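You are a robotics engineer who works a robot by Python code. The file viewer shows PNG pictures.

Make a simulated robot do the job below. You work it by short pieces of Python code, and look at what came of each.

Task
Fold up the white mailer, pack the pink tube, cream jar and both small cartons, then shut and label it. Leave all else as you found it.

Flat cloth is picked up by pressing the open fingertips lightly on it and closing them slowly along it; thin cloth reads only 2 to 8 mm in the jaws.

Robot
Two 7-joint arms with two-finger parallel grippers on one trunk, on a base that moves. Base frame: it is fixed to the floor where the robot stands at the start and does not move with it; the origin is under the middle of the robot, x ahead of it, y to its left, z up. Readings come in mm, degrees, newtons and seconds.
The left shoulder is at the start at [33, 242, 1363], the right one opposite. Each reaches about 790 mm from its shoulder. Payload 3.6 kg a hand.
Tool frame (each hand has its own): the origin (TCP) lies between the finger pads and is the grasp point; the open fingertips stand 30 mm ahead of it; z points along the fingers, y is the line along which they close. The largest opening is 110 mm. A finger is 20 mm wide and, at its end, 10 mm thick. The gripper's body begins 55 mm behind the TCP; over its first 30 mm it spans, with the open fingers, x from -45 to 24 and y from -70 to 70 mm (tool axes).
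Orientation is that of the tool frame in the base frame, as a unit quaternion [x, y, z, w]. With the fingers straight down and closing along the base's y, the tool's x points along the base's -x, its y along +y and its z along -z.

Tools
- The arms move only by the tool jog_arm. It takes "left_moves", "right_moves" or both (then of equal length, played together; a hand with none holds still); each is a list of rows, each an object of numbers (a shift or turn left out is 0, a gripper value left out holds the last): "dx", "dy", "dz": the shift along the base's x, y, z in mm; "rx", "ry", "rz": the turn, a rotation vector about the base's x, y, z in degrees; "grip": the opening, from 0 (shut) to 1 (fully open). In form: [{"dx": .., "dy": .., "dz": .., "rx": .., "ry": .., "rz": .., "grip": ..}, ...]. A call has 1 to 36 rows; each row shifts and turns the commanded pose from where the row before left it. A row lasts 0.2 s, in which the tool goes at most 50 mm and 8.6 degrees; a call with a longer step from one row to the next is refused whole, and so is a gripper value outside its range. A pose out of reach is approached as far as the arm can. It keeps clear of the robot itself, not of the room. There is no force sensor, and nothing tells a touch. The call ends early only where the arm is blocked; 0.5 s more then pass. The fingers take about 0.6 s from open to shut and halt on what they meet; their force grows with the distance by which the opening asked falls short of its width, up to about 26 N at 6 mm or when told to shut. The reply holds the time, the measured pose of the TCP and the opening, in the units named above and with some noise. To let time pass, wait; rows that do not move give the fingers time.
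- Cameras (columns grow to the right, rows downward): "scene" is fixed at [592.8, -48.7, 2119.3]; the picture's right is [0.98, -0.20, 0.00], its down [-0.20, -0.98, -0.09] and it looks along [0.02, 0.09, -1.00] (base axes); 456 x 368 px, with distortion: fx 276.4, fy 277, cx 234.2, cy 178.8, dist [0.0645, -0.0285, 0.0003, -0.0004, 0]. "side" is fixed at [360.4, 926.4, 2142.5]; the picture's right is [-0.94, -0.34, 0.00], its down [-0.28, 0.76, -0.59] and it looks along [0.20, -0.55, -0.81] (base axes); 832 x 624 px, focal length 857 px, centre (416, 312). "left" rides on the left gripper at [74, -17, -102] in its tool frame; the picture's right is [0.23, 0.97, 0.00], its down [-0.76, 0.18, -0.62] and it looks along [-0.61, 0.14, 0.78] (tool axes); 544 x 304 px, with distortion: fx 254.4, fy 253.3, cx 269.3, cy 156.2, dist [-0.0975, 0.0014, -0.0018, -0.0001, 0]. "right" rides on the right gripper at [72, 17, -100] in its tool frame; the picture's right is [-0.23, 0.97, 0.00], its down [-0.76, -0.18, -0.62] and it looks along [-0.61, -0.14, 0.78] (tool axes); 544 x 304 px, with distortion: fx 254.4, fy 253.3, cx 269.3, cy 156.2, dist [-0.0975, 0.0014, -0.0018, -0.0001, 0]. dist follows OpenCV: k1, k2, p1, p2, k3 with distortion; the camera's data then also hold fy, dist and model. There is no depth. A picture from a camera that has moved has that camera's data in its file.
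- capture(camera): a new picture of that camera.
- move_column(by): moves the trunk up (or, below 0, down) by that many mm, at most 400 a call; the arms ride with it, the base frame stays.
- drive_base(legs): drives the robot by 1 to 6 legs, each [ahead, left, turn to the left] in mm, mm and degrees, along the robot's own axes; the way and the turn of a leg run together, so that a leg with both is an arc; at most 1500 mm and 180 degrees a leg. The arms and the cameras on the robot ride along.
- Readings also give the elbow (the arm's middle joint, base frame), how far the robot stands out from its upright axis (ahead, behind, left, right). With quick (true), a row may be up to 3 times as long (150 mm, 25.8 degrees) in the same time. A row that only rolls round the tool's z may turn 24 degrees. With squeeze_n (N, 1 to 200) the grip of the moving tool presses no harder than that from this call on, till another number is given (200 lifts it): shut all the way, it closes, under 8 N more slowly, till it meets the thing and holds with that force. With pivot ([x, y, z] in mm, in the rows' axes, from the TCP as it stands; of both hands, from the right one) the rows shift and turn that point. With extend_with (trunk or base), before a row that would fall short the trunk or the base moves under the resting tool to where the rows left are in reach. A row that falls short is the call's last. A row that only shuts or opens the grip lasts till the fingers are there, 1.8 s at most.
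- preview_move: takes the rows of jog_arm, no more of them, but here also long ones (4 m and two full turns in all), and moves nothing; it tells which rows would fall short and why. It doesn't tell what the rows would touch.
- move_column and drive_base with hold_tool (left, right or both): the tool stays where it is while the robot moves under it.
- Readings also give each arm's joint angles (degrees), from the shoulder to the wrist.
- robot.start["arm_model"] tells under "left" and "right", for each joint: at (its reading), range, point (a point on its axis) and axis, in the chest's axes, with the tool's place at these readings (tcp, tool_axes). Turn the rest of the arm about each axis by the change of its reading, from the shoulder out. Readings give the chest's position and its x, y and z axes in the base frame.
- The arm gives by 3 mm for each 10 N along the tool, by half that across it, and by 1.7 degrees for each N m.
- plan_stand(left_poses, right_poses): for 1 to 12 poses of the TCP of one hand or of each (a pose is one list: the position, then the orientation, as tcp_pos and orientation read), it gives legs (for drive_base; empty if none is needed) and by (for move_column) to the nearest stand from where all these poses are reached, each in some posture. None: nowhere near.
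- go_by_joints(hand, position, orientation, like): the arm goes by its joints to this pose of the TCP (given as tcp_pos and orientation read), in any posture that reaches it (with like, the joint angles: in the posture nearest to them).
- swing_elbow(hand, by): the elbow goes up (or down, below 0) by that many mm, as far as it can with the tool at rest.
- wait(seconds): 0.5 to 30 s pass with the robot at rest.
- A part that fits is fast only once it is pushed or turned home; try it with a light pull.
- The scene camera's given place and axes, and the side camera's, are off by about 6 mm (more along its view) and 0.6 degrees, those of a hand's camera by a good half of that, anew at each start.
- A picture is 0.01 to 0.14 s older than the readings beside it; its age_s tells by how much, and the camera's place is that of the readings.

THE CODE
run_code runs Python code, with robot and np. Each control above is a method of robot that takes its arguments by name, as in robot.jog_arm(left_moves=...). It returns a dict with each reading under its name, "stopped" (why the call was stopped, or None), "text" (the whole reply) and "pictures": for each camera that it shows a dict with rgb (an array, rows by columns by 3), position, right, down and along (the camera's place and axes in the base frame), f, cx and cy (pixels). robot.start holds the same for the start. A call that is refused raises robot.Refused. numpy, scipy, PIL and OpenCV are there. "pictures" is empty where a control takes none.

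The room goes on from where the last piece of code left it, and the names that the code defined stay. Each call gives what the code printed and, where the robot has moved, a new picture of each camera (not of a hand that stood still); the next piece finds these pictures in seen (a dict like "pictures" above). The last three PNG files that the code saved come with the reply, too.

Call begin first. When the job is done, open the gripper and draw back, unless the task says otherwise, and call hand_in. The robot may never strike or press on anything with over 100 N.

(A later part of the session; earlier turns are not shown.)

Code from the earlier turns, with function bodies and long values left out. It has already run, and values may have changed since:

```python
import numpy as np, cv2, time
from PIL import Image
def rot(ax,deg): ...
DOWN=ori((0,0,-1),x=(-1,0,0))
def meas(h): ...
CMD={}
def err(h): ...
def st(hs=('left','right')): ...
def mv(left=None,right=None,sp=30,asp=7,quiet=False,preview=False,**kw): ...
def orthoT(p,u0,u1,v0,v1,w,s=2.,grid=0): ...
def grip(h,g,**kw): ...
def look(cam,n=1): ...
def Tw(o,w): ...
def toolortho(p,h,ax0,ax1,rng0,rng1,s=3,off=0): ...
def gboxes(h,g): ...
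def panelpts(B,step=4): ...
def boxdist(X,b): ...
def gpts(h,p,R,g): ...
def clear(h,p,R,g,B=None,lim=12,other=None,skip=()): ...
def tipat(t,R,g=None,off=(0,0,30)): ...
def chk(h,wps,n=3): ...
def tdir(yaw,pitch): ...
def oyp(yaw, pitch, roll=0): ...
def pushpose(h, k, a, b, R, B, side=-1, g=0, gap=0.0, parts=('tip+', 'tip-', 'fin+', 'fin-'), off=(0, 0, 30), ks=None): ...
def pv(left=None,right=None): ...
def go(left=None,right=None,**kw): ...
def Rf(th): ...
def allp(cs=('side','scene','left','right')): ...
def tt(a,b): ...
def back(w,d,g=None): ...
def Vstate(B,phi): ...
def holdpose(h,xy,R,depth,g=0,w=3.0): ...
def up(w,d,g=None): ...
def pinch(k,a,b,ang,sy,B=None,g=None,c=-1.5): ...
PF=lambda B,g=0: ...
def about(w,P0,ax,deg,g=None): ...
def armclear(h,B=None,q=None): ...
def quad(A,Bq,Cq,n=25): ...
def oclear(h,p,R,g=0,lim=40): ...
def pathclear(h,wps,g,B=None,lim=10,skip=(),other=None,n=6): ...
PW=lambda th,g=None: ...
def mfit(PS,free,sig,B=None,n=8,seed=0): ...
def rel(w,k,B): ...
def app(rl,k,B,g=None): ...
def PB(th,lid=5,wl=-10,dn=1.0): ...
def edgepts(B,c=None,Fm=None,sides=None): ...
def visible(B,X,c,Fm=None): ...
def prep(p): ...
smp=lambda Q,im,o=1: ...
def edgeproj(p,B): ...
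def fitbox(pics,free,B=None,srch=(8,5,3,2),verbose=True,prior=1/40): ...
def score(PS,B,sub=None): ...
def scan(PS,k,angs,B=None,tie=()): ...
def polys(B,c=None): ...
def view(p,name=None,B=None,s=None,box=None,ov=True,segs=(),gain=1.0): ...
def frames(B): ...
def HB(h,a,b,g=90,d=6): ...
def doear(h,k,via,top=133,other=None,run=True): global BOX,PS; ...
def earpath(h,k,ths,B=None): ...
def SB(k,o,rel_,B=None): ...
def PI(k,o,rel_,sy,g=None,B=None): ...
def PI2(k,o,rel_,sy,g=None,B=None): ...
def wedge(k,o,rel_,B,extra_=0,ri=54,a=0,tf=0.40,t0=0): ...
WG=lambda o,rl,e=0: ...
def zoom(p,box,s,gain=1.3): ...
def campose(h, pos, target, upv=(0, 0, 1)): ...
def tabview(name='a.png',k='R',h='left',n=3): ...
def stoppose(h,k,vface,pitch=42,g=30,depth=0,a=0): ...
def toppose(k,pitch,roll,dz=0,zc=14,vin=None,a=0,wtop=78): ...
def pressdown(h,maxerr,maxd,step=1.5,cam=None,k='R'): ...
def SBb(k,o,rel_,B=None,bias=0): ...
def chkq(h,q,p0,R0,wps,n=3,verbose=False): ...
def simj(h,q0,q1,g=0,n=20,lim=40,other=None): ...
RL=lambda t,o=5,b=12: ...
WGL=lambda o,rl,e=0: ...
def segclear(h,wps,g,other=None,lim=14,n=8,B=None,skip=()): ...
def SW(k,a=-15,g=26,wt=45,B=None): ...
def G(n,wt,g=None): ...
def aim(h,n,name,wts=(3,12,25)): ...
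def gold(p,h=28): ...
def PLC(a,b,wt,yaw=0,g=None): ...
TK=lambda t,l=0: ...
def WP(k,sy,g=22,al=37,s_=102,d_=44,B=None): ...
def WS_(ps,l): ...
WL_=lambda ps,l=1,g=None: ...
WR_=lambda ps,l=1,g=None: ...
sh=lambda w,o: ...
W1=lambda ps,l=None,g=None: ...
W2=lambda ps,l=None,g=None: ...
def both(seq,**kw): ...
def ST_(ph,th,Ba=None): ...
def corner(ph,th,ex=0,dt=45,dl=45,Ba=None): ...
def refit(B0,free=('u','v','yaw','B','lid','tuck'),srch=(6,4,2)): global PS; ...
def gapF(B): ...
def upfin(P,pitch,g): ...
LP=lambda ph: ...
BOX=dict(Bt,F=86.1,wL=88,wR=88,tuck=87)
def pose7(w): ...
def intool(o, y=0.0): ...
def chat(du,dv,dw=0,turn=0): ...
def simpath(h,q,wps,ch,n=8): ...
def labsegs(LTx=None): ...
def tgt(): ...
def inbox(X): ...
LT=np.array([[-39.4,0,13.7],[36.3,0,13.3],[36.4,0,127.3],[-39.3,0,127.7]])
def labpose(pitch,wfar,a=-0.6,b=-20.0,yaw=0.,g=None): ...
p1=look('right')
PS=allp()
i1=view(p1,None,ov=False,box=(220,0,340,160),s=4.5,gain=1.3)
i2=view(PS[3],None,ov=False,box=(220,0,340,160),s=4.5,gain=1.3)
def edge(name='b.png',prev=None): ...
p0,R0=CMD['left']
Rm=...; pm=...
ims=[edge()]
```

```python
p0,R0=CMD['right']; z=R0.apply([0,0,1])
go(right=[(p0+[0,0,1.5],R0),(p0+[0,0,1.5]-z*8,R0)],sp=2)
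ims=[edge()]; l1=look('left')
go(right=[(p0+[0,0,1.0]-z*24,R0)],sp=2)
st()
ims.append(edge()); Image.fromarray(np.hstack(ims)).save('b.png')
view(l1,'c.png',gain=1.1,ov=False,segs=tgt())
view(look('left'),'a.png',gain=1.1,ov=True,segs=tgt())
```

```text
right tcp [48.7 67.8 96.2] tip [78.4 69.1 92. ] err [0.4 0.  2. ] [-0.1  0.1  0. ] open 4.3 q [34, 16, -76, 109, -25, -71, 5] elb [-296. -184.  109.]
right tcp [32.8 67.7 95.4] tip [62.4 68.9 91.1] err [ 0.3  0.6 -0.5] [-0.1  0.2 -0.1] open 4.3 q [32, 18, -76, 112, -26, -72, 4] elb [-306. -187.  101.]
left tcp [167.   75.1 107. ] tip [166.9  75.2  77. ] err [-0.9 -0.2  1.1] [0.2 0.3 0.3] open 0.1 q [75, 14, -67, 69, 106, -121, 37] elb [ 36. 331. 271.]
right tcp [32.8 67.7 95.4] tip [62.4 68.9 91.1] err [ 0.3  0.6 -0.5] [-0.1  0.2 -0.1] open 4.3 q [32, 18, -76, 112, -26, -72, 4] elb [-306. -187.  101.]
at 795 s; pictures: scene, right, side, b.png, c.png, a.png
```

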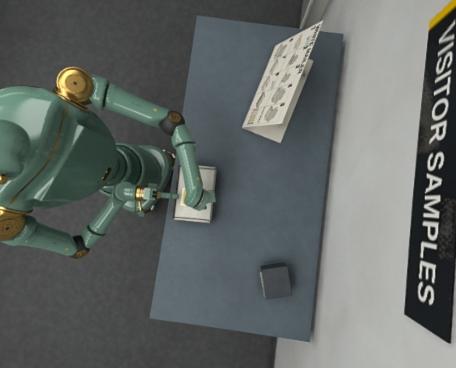

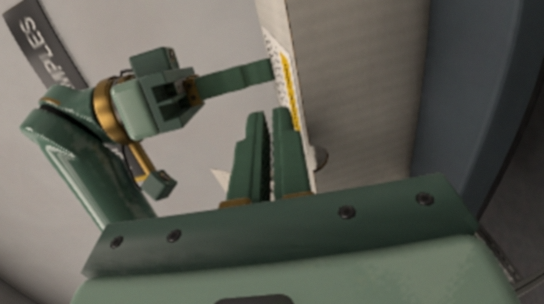

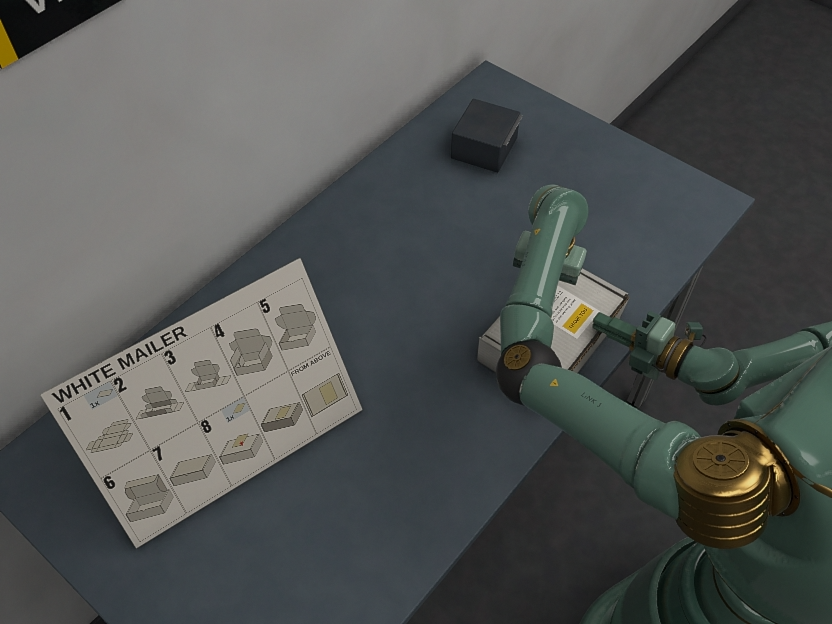

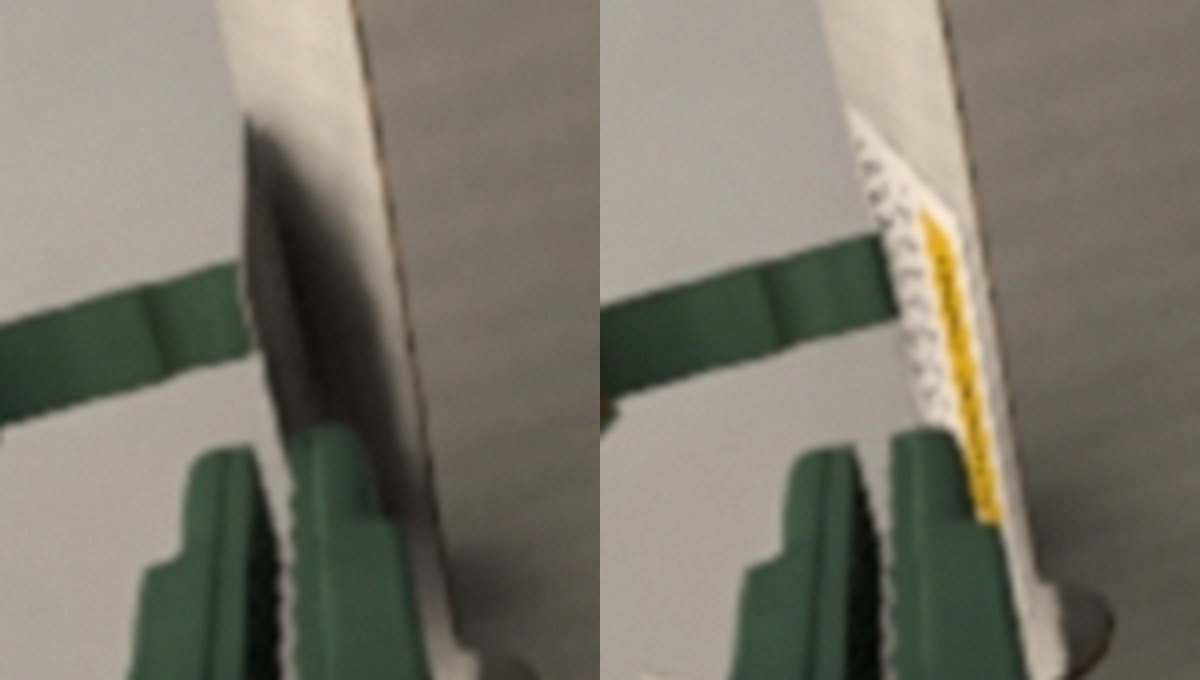

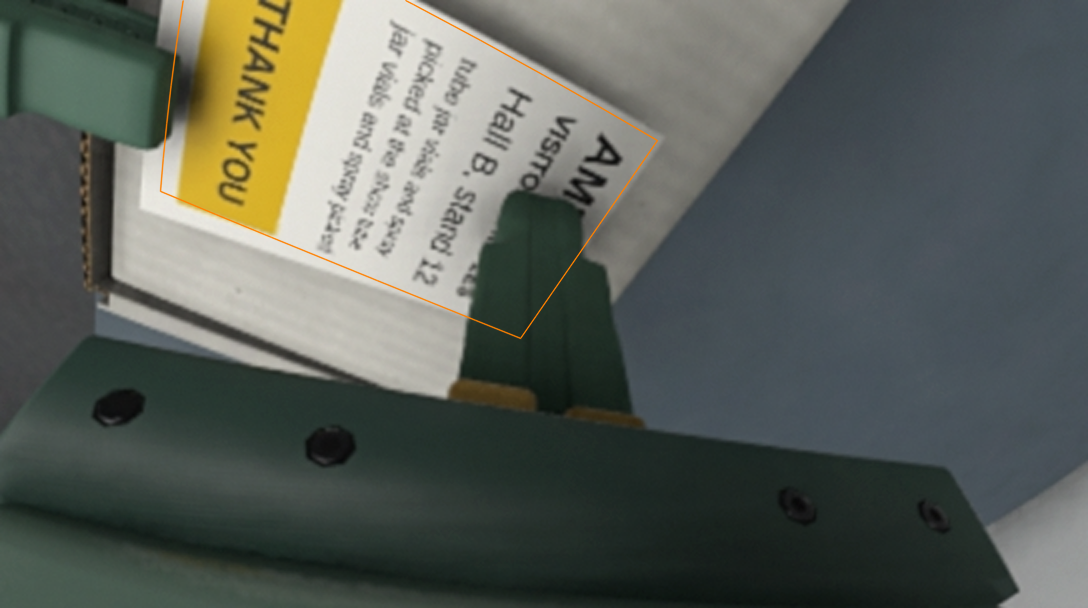

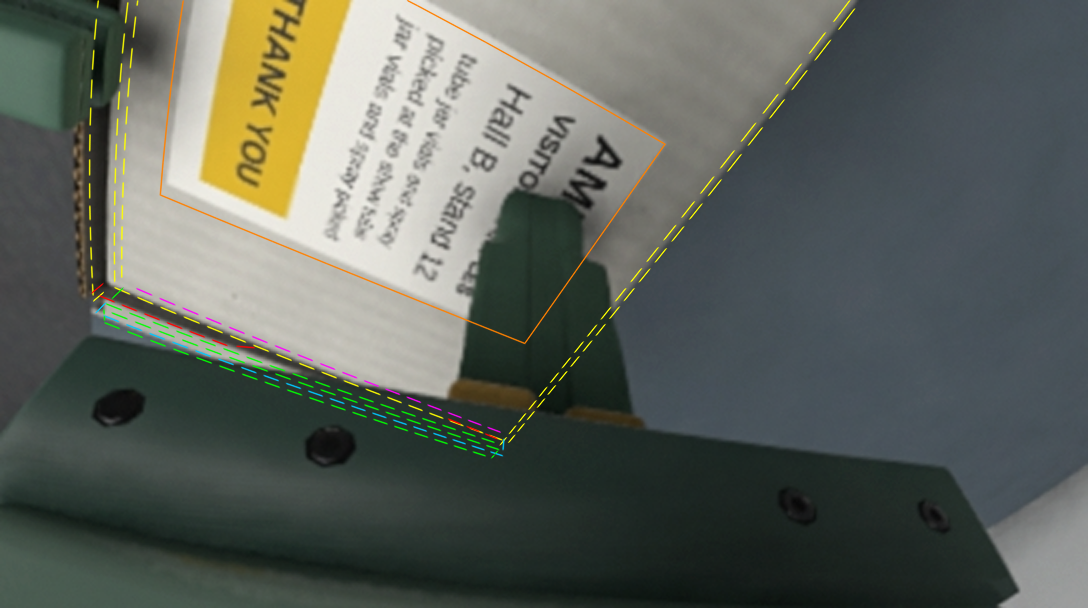

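```python
p0,R0=CMD['right']; z=R0.apply([0,0,1])
go(right=[(p0+[0,0,12]-z*25,R0)],sp=8)
def presslab(maxerr=4.5,maxd=12,step=1.5,wmin=68,dwell=1.0):
    p0,R0=CMD['left']; log=[]
    for i in range(1,int(maxd/step)+1):
        mv(left=[(p0-[0,0,step*i],R0)],sp=2,quiet=True)
        pm,Rm=meas('left'); tip=pm+Rm.apply([0,0,30]); e=err('left')[0][2]; log.append((round(float(tip[2]),1),round(float(e),1)))
        if e>maxerr or tip[2]<wmin: break
    robot.wait(seconds=dwell); print('at',inbox(tip)[:2].round(1),log)
ims=[edge()]
presslab()
ims.append(edge()); Image.fromarray(np.hstack(ims)).save('b.png')
```

```text
right tcp [  7.5  65.3 112.7] tip [ 37.1  66.5 108.5] err [-0.3 -0.8  1.3] [-0.2  0.  -0.1] open 4.3 q [31, 20, -77, 119, -24, -77, 3] elb [-318. -195.   99.]
at [ 41.1 -19.1] [(76.9, 2.5), (76.8, 3.9), (76.6, 5.2)]
at 799 s; pictures: scene, right, side, b.png
```

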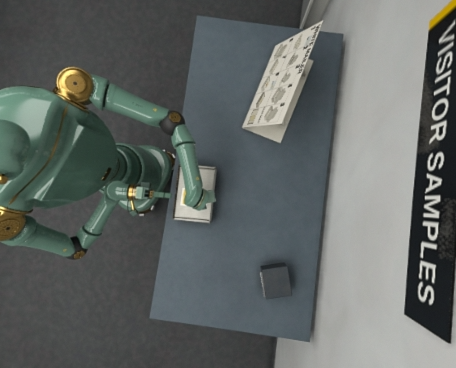

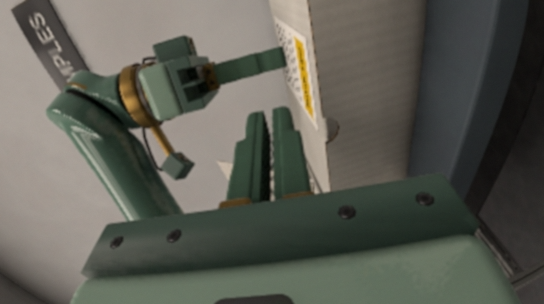

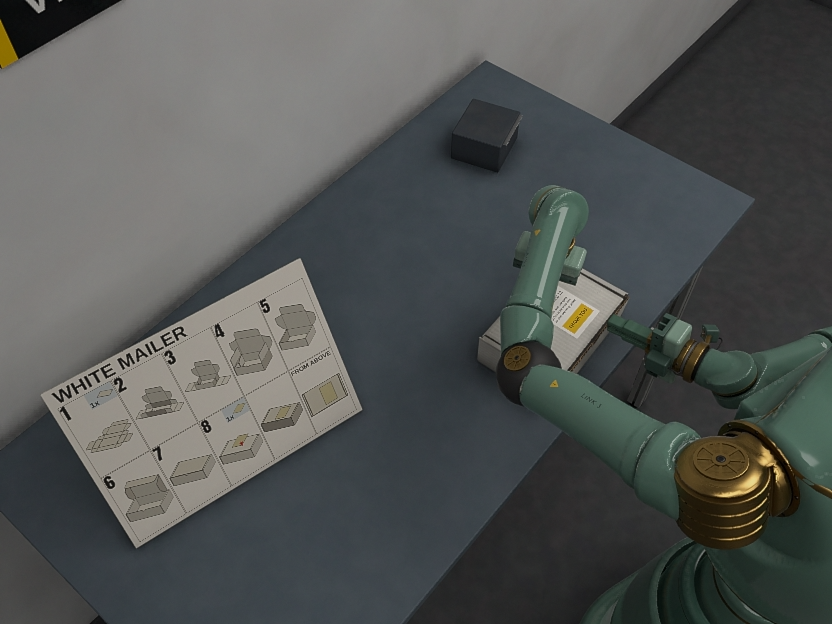

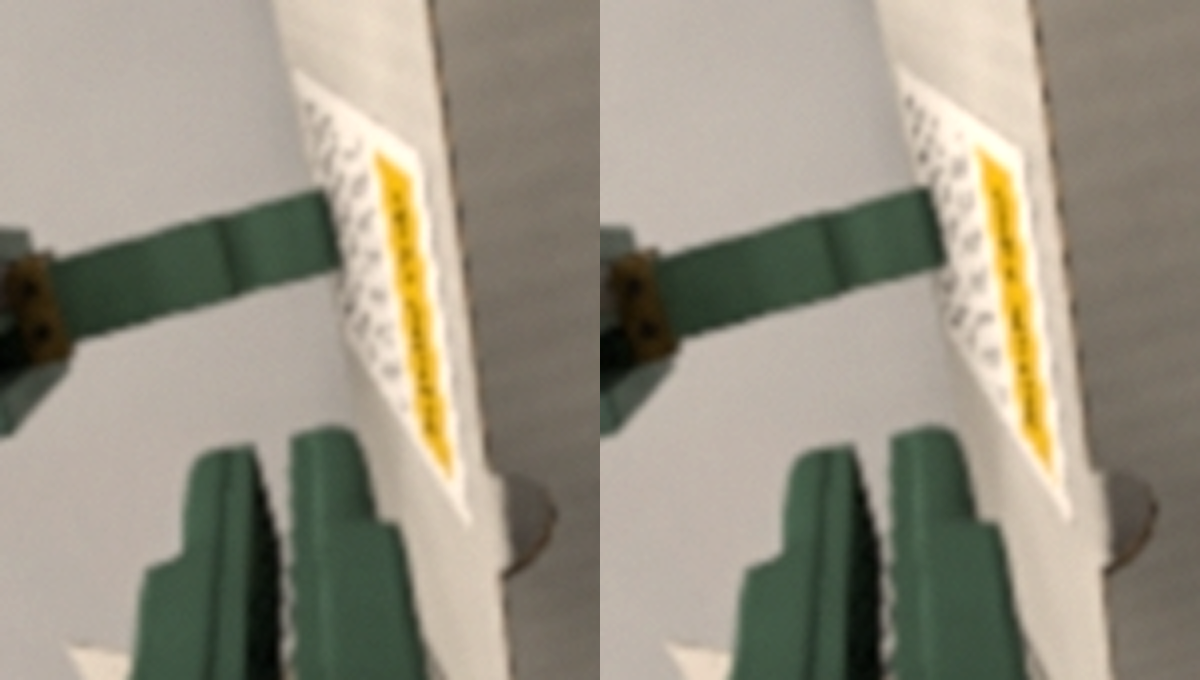

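```python
def pressat(a,b,**kw):
    p0,R0=CMD['left']; tip=p0+R0.apply([0,0,30])
    go(left=[(p0+[0,0,88-tip[2]],R0),PLC(a,b,88,-90),PLC(a,b,79.5,-90)],sp=8,quiet=True)
    presslab(**kw)
ims=[]
pressat(0,-19.5,maxd=16); ims.append(edge())
pressat(-44,-19.5,maxd=16); ims.append(edge())
Image.fromarray(np.hstack(ims)).save('b.png')
view(look('left'),'a.png',gain=1.1,ov=True,segs=tgt())
```

```text
at [ -0.8 -20.4] [(76.9, -1.1), (76.7, 0.2), (75.8, 0.8), (75.5, 2.0), (75.4, 3.4), (75.4, 4.9)]
at [-44.7 -19.1] [(76.8, -1.2), (74.8, -1.7), (73.0, -2.0), (72.4, -1.1), (72.2, 0.2), (72.1, 1.6), (71.9, 2.9), (71.9, 4.4), (72.2, 6.2)]
at 813 s; pictures: scene, left, side, b.png, a.png
```

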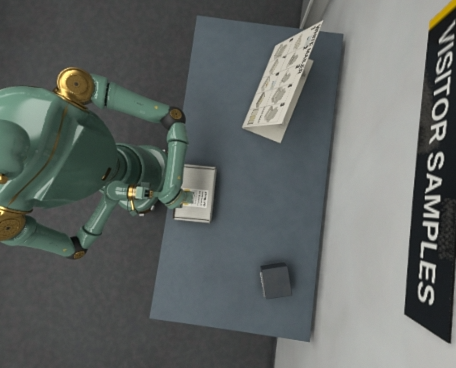

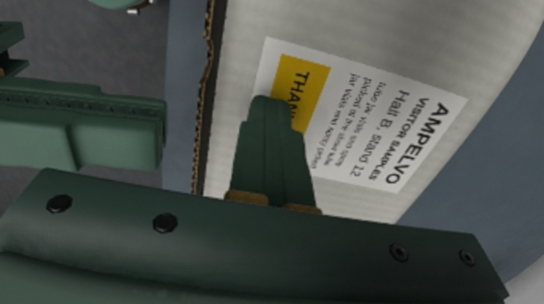

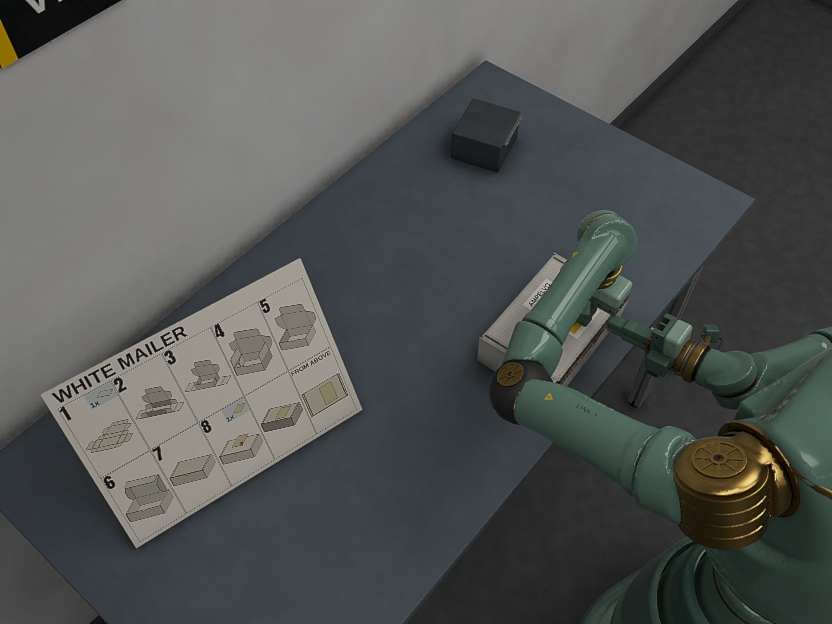

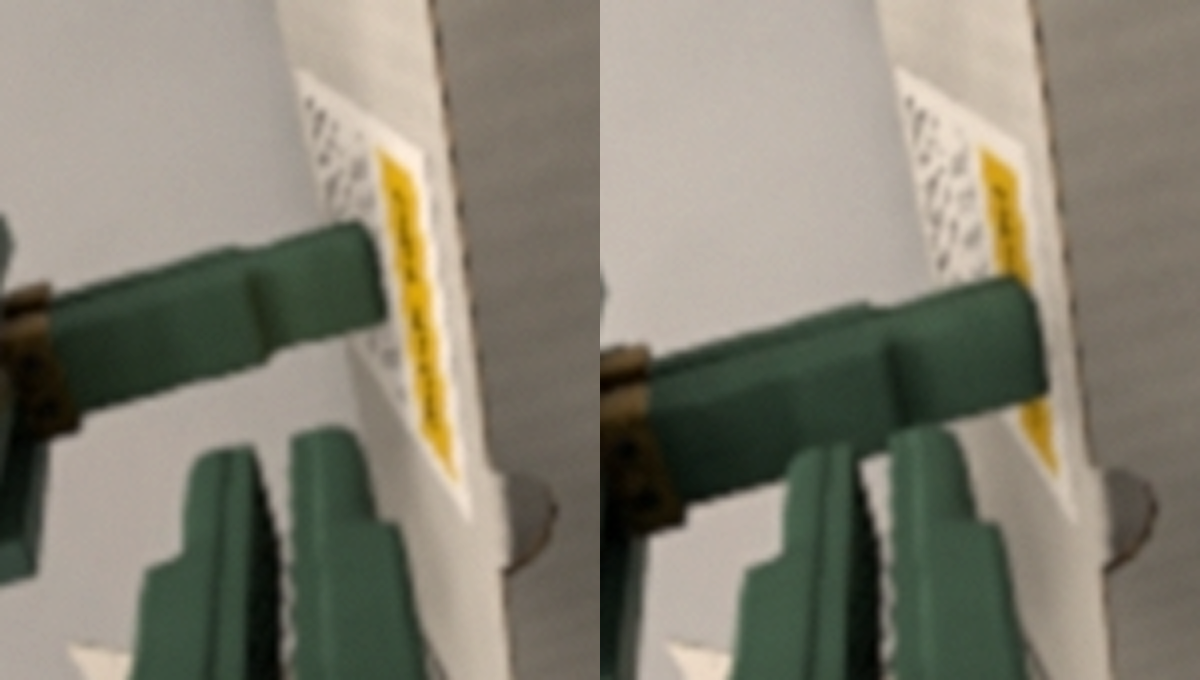

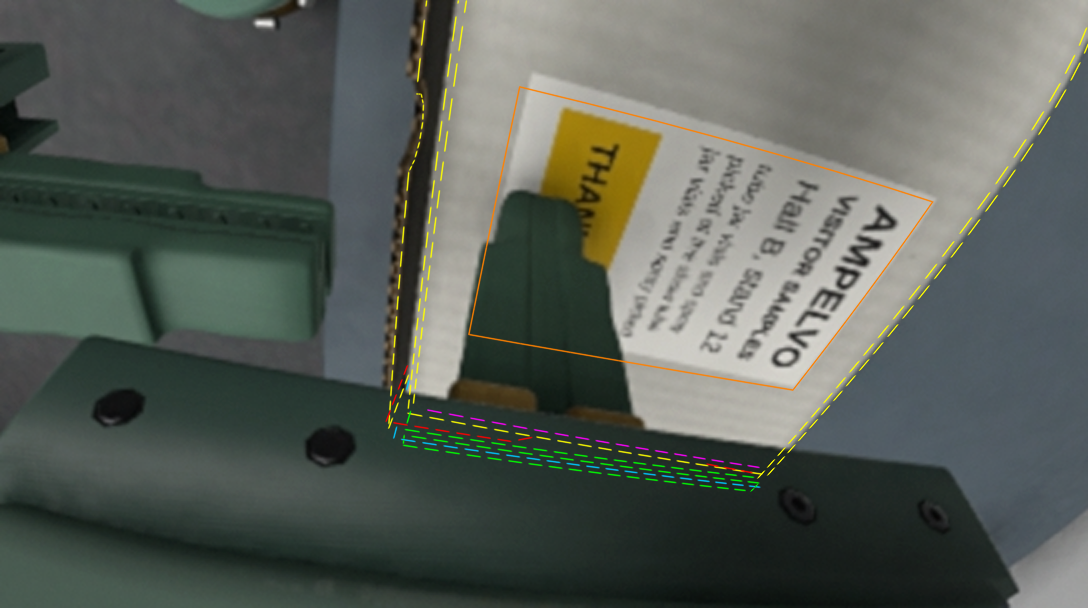

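```python
for a,b in[(-44,-45),(0,-45),(44,-45),(44,7),(0,7),(-44,7)]:
    pressat(a,b,maxd=16,maxerr=3.8,dwell=0.7)
p0,R0=CMD['left']
go(left=[(p0+[0,0,25],R0),PLC(0,40,175,-90)],sp=15)
PS=allp()
view(PS[2],'a.png',gain=1.1,ov=True,segs=tgt())
view(PS[3],'b.png',ov=False,box=(200,0,400,200),gain=1.2)
```

```text
at [-43.6 -46.1] [(77.3, -0.7), (77.5, 1.0), (75.3, 0.3), (73.0, -0.5), (72.8, 0.8), (72.6, 2.1), (73.1, 4.1)]
at [  0.6 -46.6] [(78.0, -0.0), (75.4, -1.1), (74.5, -0.5), (74.2, 0.7), (74.1, 2.1), (74.0, 3.5), (74.5, 5.5)]
at [ 43.  -45.4] [(77.1, -0.9), (76.1, -0.4), (76.0, 1.0), (75.7, 2.2), (75.6, 3.6), (75.0, 4.5)]
at [42.   6.6] [(77.2, -0.8), (76.1, -0.4), (75.9, 0.9), (75.7, 2.2), (75.6, 3.6), (75.7, 5.2)]
at [-1.1  5.5] [(75.3, -2.7), (75.2, -1.3), (74.3, -0.7), (74.1, 0.6), (74.1, 2.1), (73.9, 3.4), (73.9, 4.9)]
at [-45.    4.9] [(77.1, -0.9), (76.3, -0.2), (73.3, -1.7), (73.6, 0.1), (73.4, 1.4), (73.3, 2.8), (73.1, 4.1)]
left tcp [122.2 132.7 204.1] tip [122.2 132.7 174.1] err [-1.2  0.2 -0.9] [0.  0.  0.2] open 0.1 q [85, 29, -70, 94, 130, -132, 43] elb [ 54. 408. 324.]
at 853 s; pictures: scene, left, side, a.png, b.png
```

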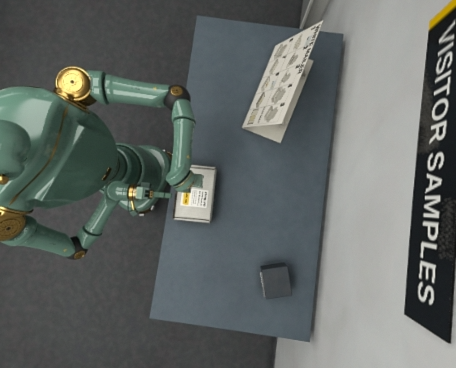

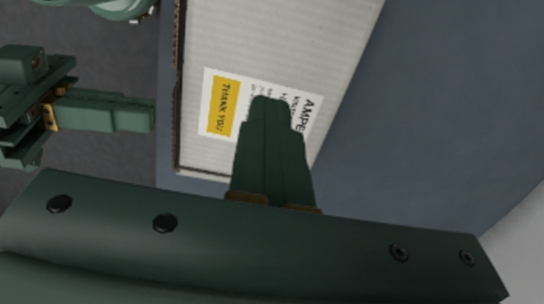

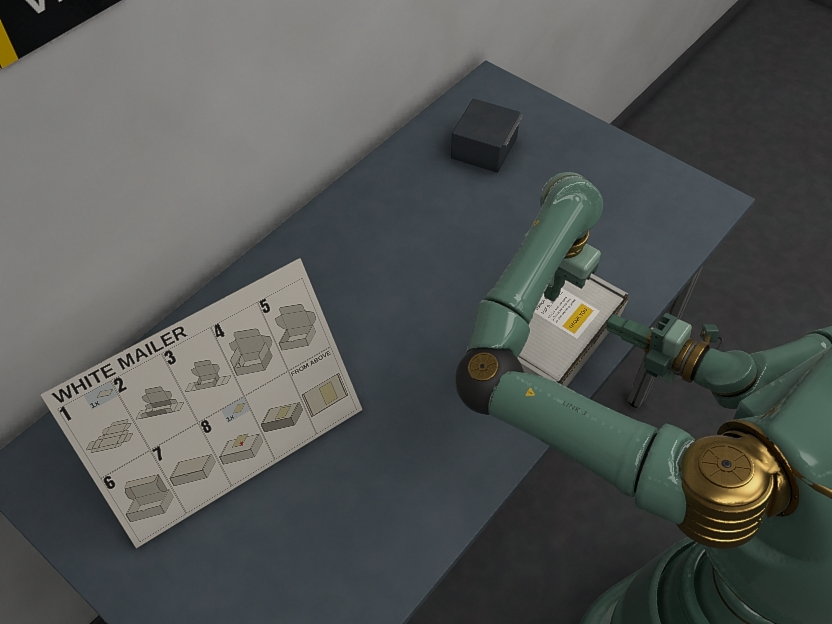

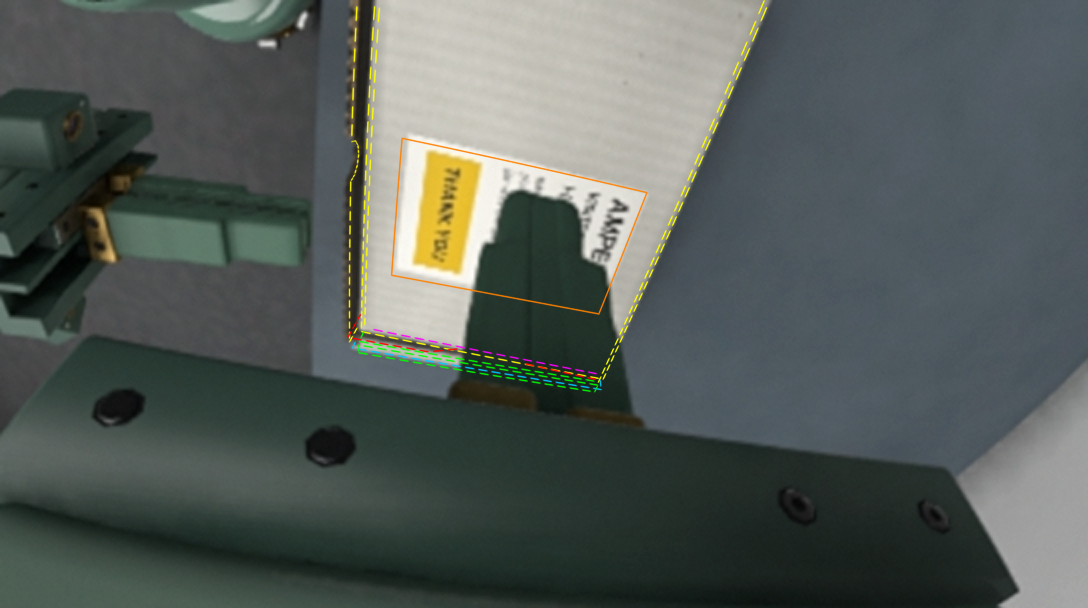

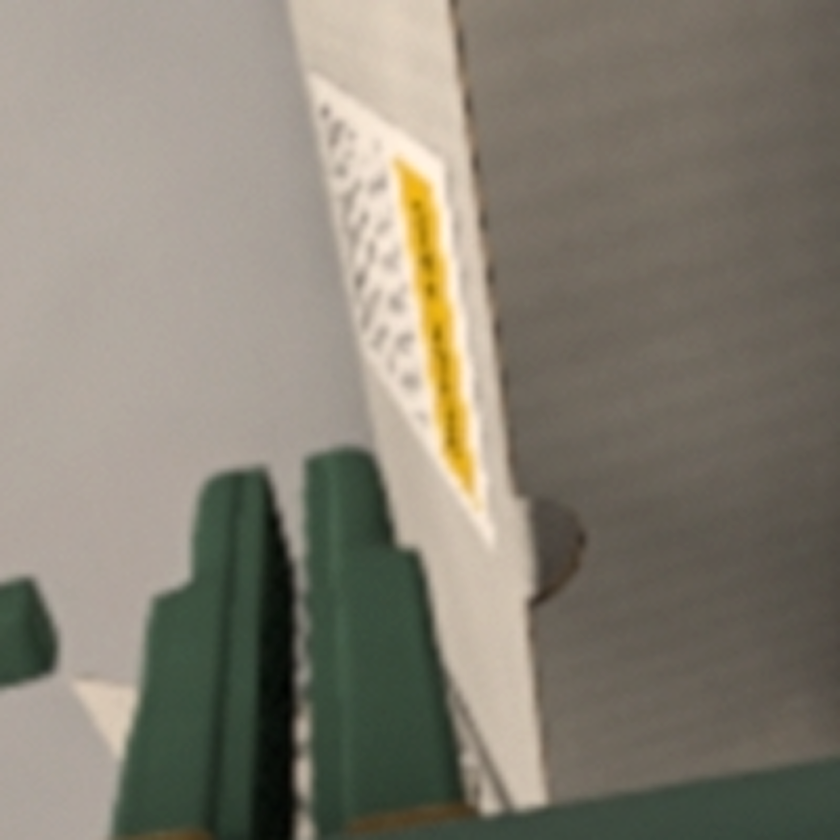

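```python
r0=look('right')
go(left=[PLC(10,-19,100,-90)],sp=15,quiet=True); l0=look('left')
pressat(10,-19,maxd=12,maxerr=1.5,dwell=0.5)
p0,R0=CMD['left']; l1=look('left')
for d in(2,4,6):
    go(left=[(p0+[d,0,0],R0)],sp=1,quiet=True); print(d,meas('left')[0].round(1),err('left')[0].round(1))
l2=look('left')
go(left=[(p0+[5,0,8],R0),PLC(10,-19,100,-90)],sp=5,quiet=True); l3=look('left'); r1=look('right')
Image.fromarray(np.vstack([np.hstack([l1['rgb'],l2['rgb']]),np.hstack([l0['rgb'],l3['rgb']])])).save('a.png')
Image.fromarray(np.hstack([view(r0,None,ov=False,box=(240,0,360,160),s=4.5,gain=1.1),view(r1,None,ov=False,box=(240,0,360,160),s=4.5,gain=1.1)])).save('b.png')
```

```text
at [  8.7 -20.8] [(76.6, -1.4), (76.5, -0.0), (75.0, -0.0), (75.0, 1.5), (74.7, 2.7)]
2 [136.   72.  103.8] [-1.9 -1.9  1.8]
4 [137.5  73.4 104.8] [-2.4 -0.5  2.8]
6 [140.   71.8 104. ] [-1.9 -2.2  2. ]
at 863 s; pictures: scene, left, side, a.png, b.png
```

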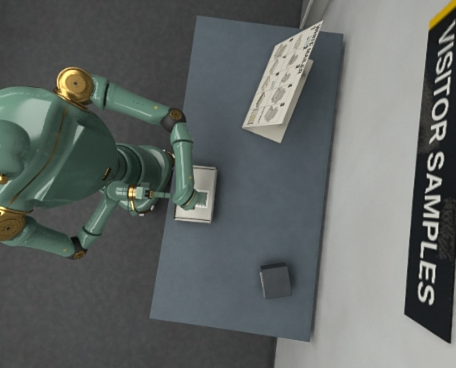

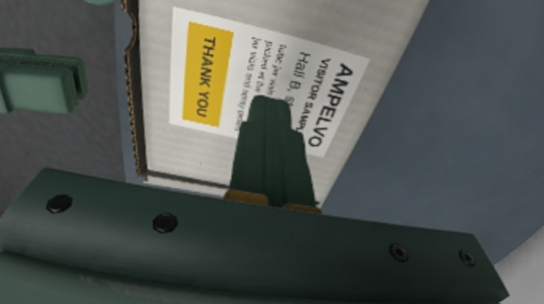

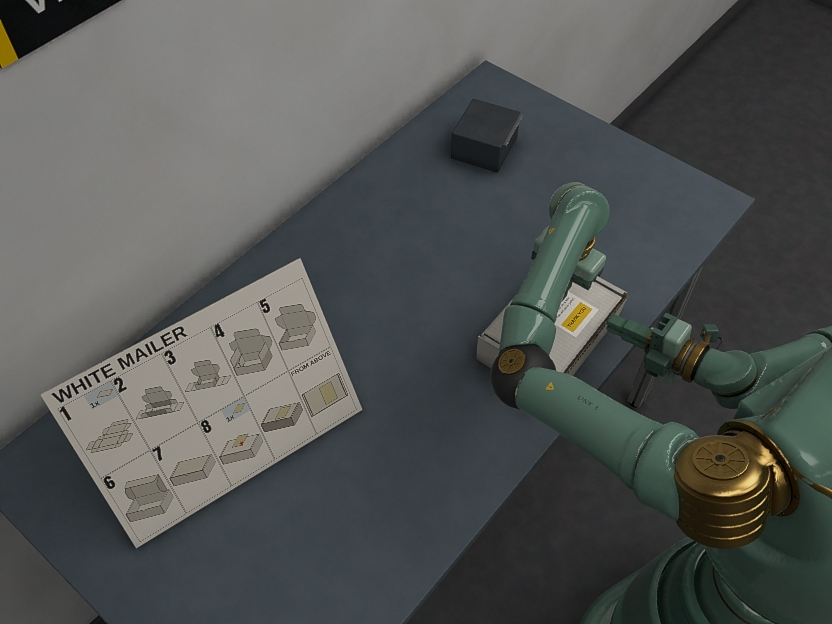

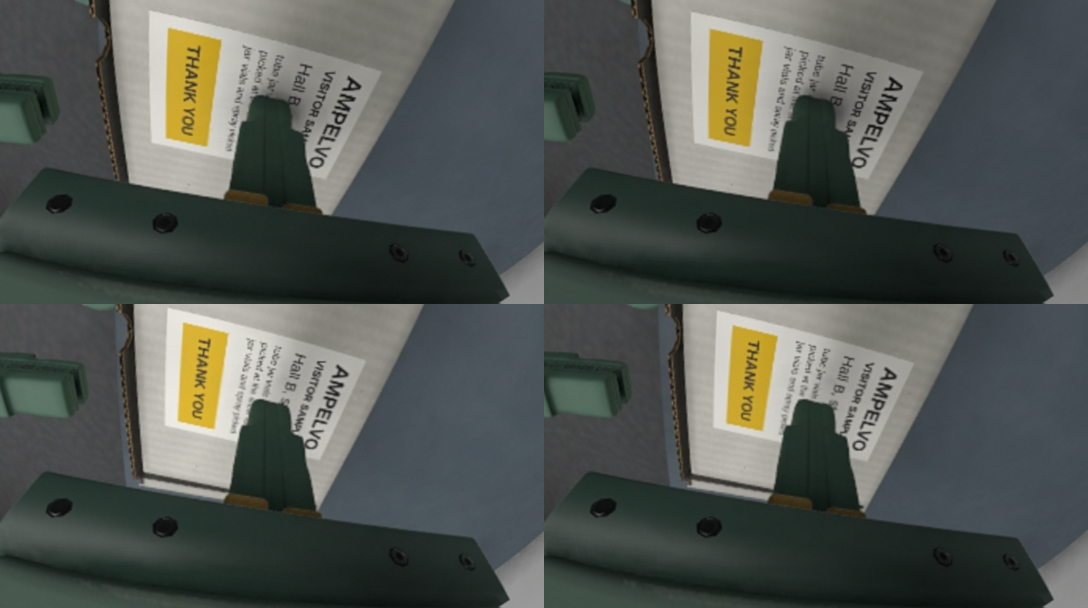

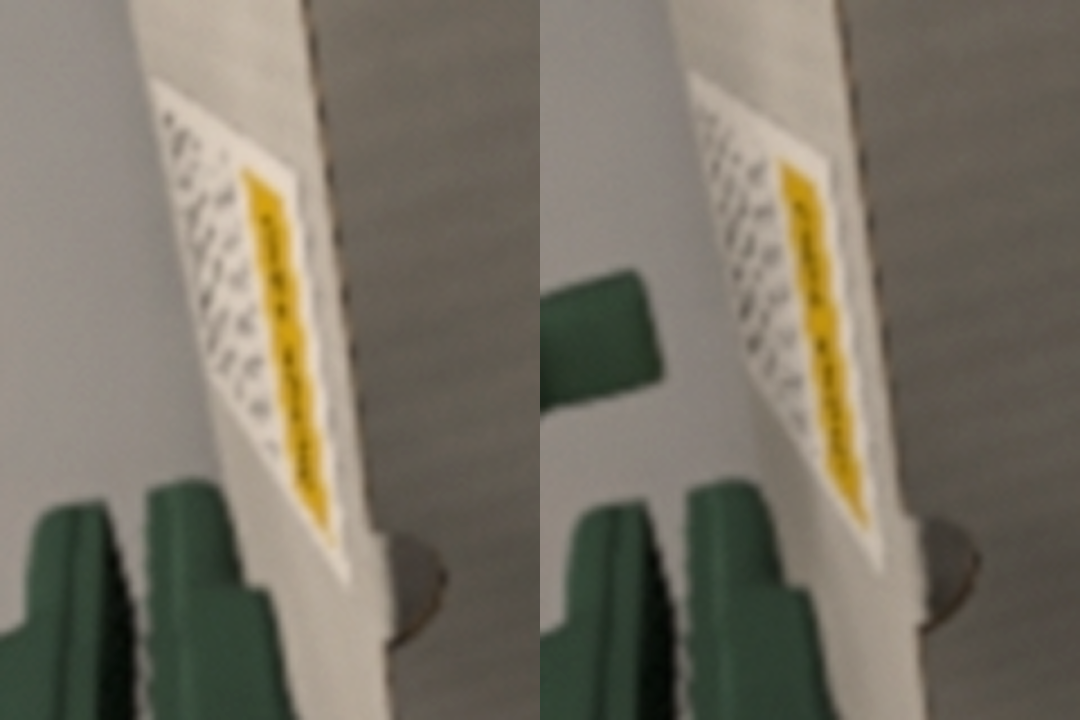

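```python
go(left=[PLC(10,0,190,-90),PLC(-10,60,235,-90,80)],sp=20)
pl=look('left')
go(left=[tipat((60,400,230),rot('w',-30)*DOWN,80)],sp=25)
p0,R0=CMD['right']
go(right=[(p0+[-15,-30,50],R0),(p0+[0,-260,90],oyp(-10,20,-90),80)],sp=25)
robot.wait(seconds=3)
PS=allp()
B0=dict(BOX); B0['u']+=4
view(pl,'a.png',B=B0,ov=False,gain=1.1)
view(PS[0],'b.png',B=B0,ov=False,gain=1.2)
o=orthoT(PS[1],20,240,-50,240,75,3.5,20); Image.fromarray(o).save('c.png')
```

```text
left tcp [112.5 150.  264.5] tip [112.5 150.  234.5] err [-0.1 -2.  -0.5] [0.1 0.1 0.2] open 80.3 q [94, 32, -72, 98, 142, -136, 48] elb [ 57. 425. 369.]
left tcp [ 59.3 398.4 259.2] tip [ 59.3 398.3 229.2] err [-0.7 -1.6 -0.8] [-0.1  0.   0.1] open 80.3 q [99, 82, -77, 127, 145, -128, 81] elb [-85. 642. 383.]
right tcp [   8.6 -195.4  202. ] tip [  36.3 -200.3  191.7] err [ 0.8 -1.4  0.6] [-0.2  0.1 -0.1] open 79.7 q [39, 56, -49, 136, 22, -75, -4] elb [-384. -347.  222.]
at 874 s; pictures: scene, right, left, side, a.png, b.png, c.png
```

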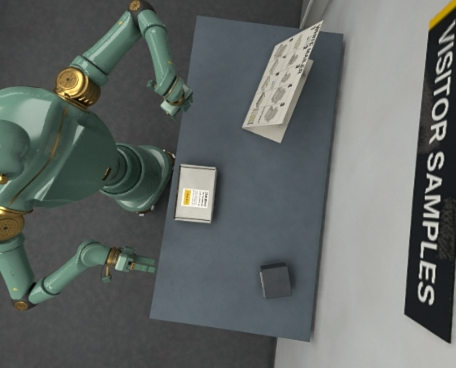

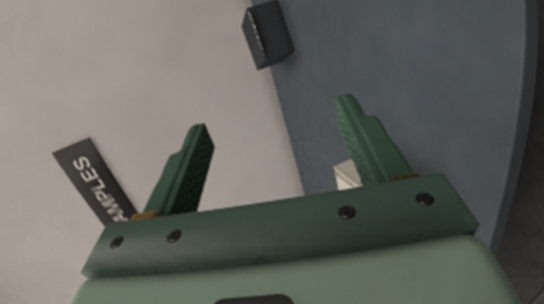

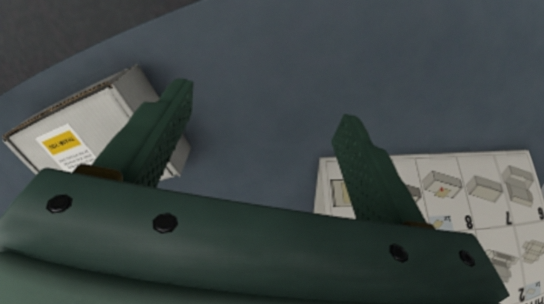

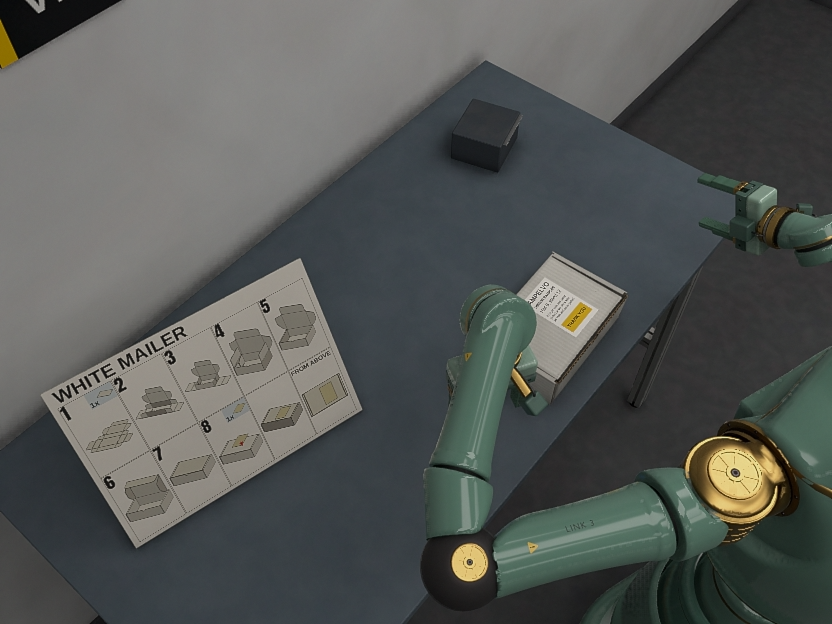

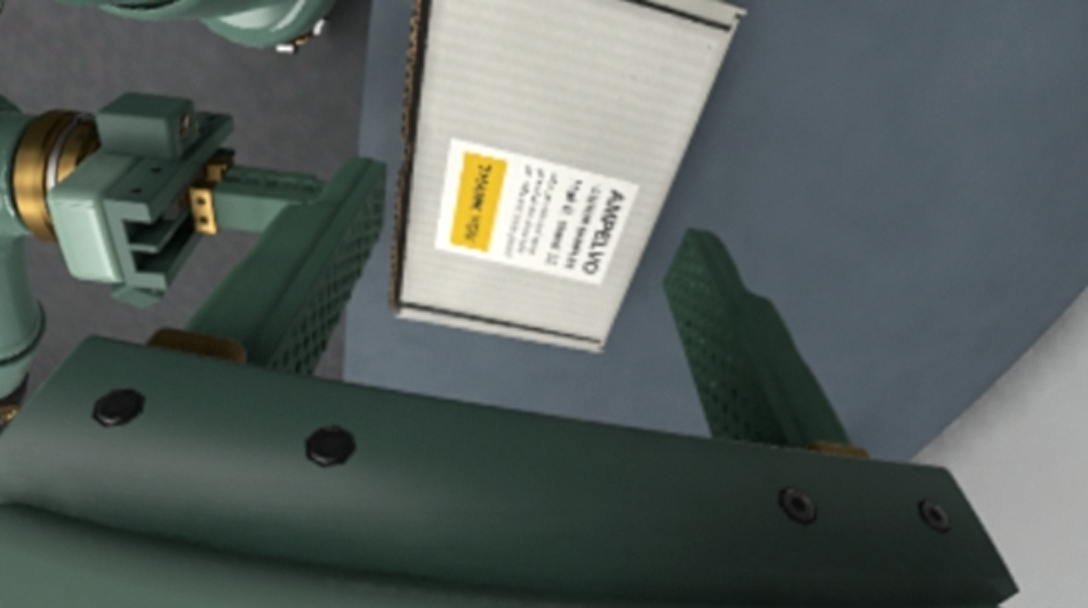

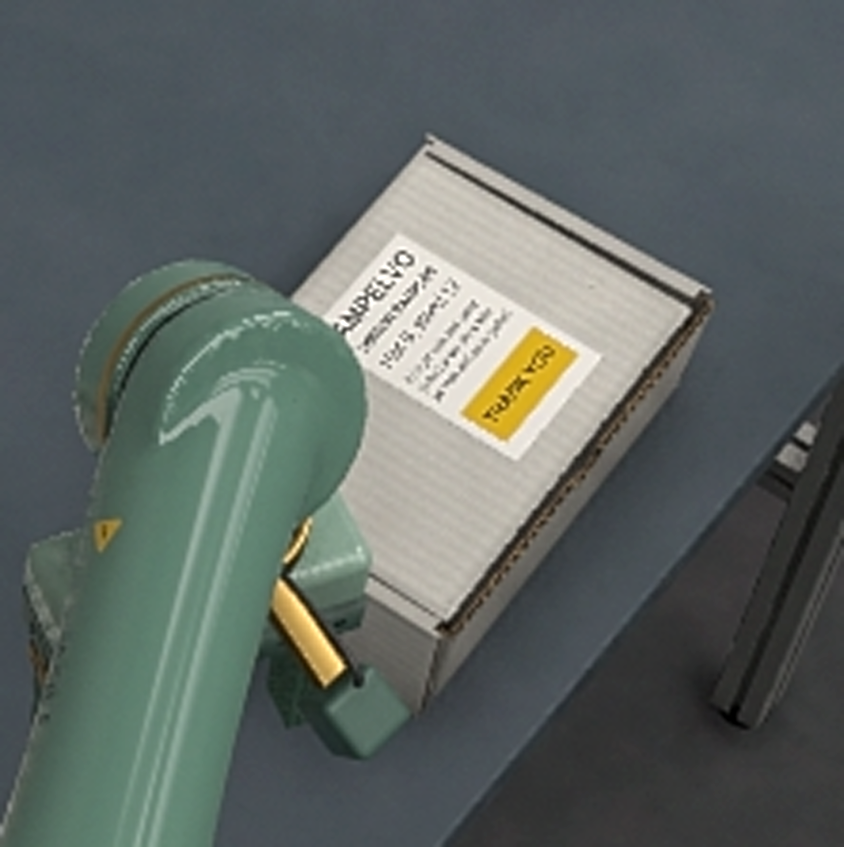

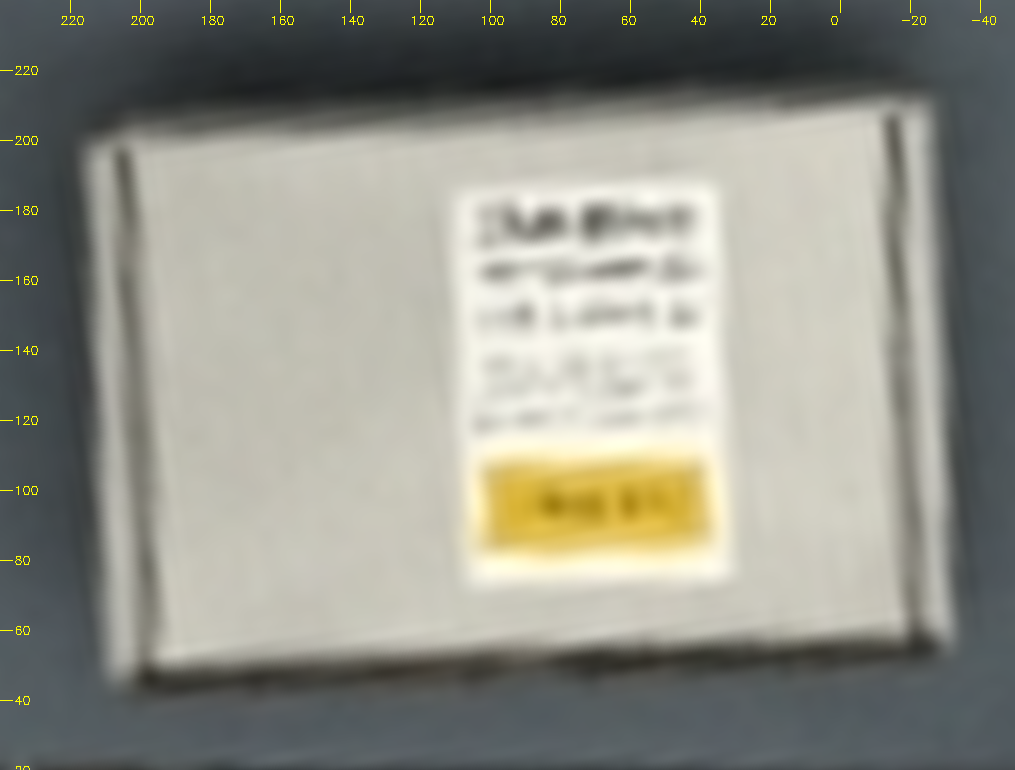

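```python
r=robot.wait(seconds=8)
Bf=refit(B0,('u','v','yaw','B','lid','F'))
print(Bf if not isinstance(Bf,dict) else {k:round(float(Bf[k]),1) for k in('u','v','yaw','B','lid','F')})
view(PS[0],'a.png',ov=False,box=(190,340,380,500),gain=1.3)
s0=robot.start['pictures']['scene']['rgb']
Image.fromarray(cv2.resize(np.hstack([np.asarray(s0)[:,120:360],np.asarray(PS[1]['rgb'])[:,120:360]]),None,fx=2.2,fy=2.2,interpolation=cv2.INTER_CUBIC)).save('b.png')
```

```text
fit {'u': 127.9, 'v': 92.3, 'yaw': 2.5, 'B': (91.2, 14), 'lid': (90.4, 137), 'F': (88.9, 150)} med 0.27
{'u': 127.9, 'v': 92.3, 'yaw': 2.5, 'B': 91.2, 'lid': 90.4, 'F': 88.9}
at 882 s; pictures: scene, side, a.png, b.png
```

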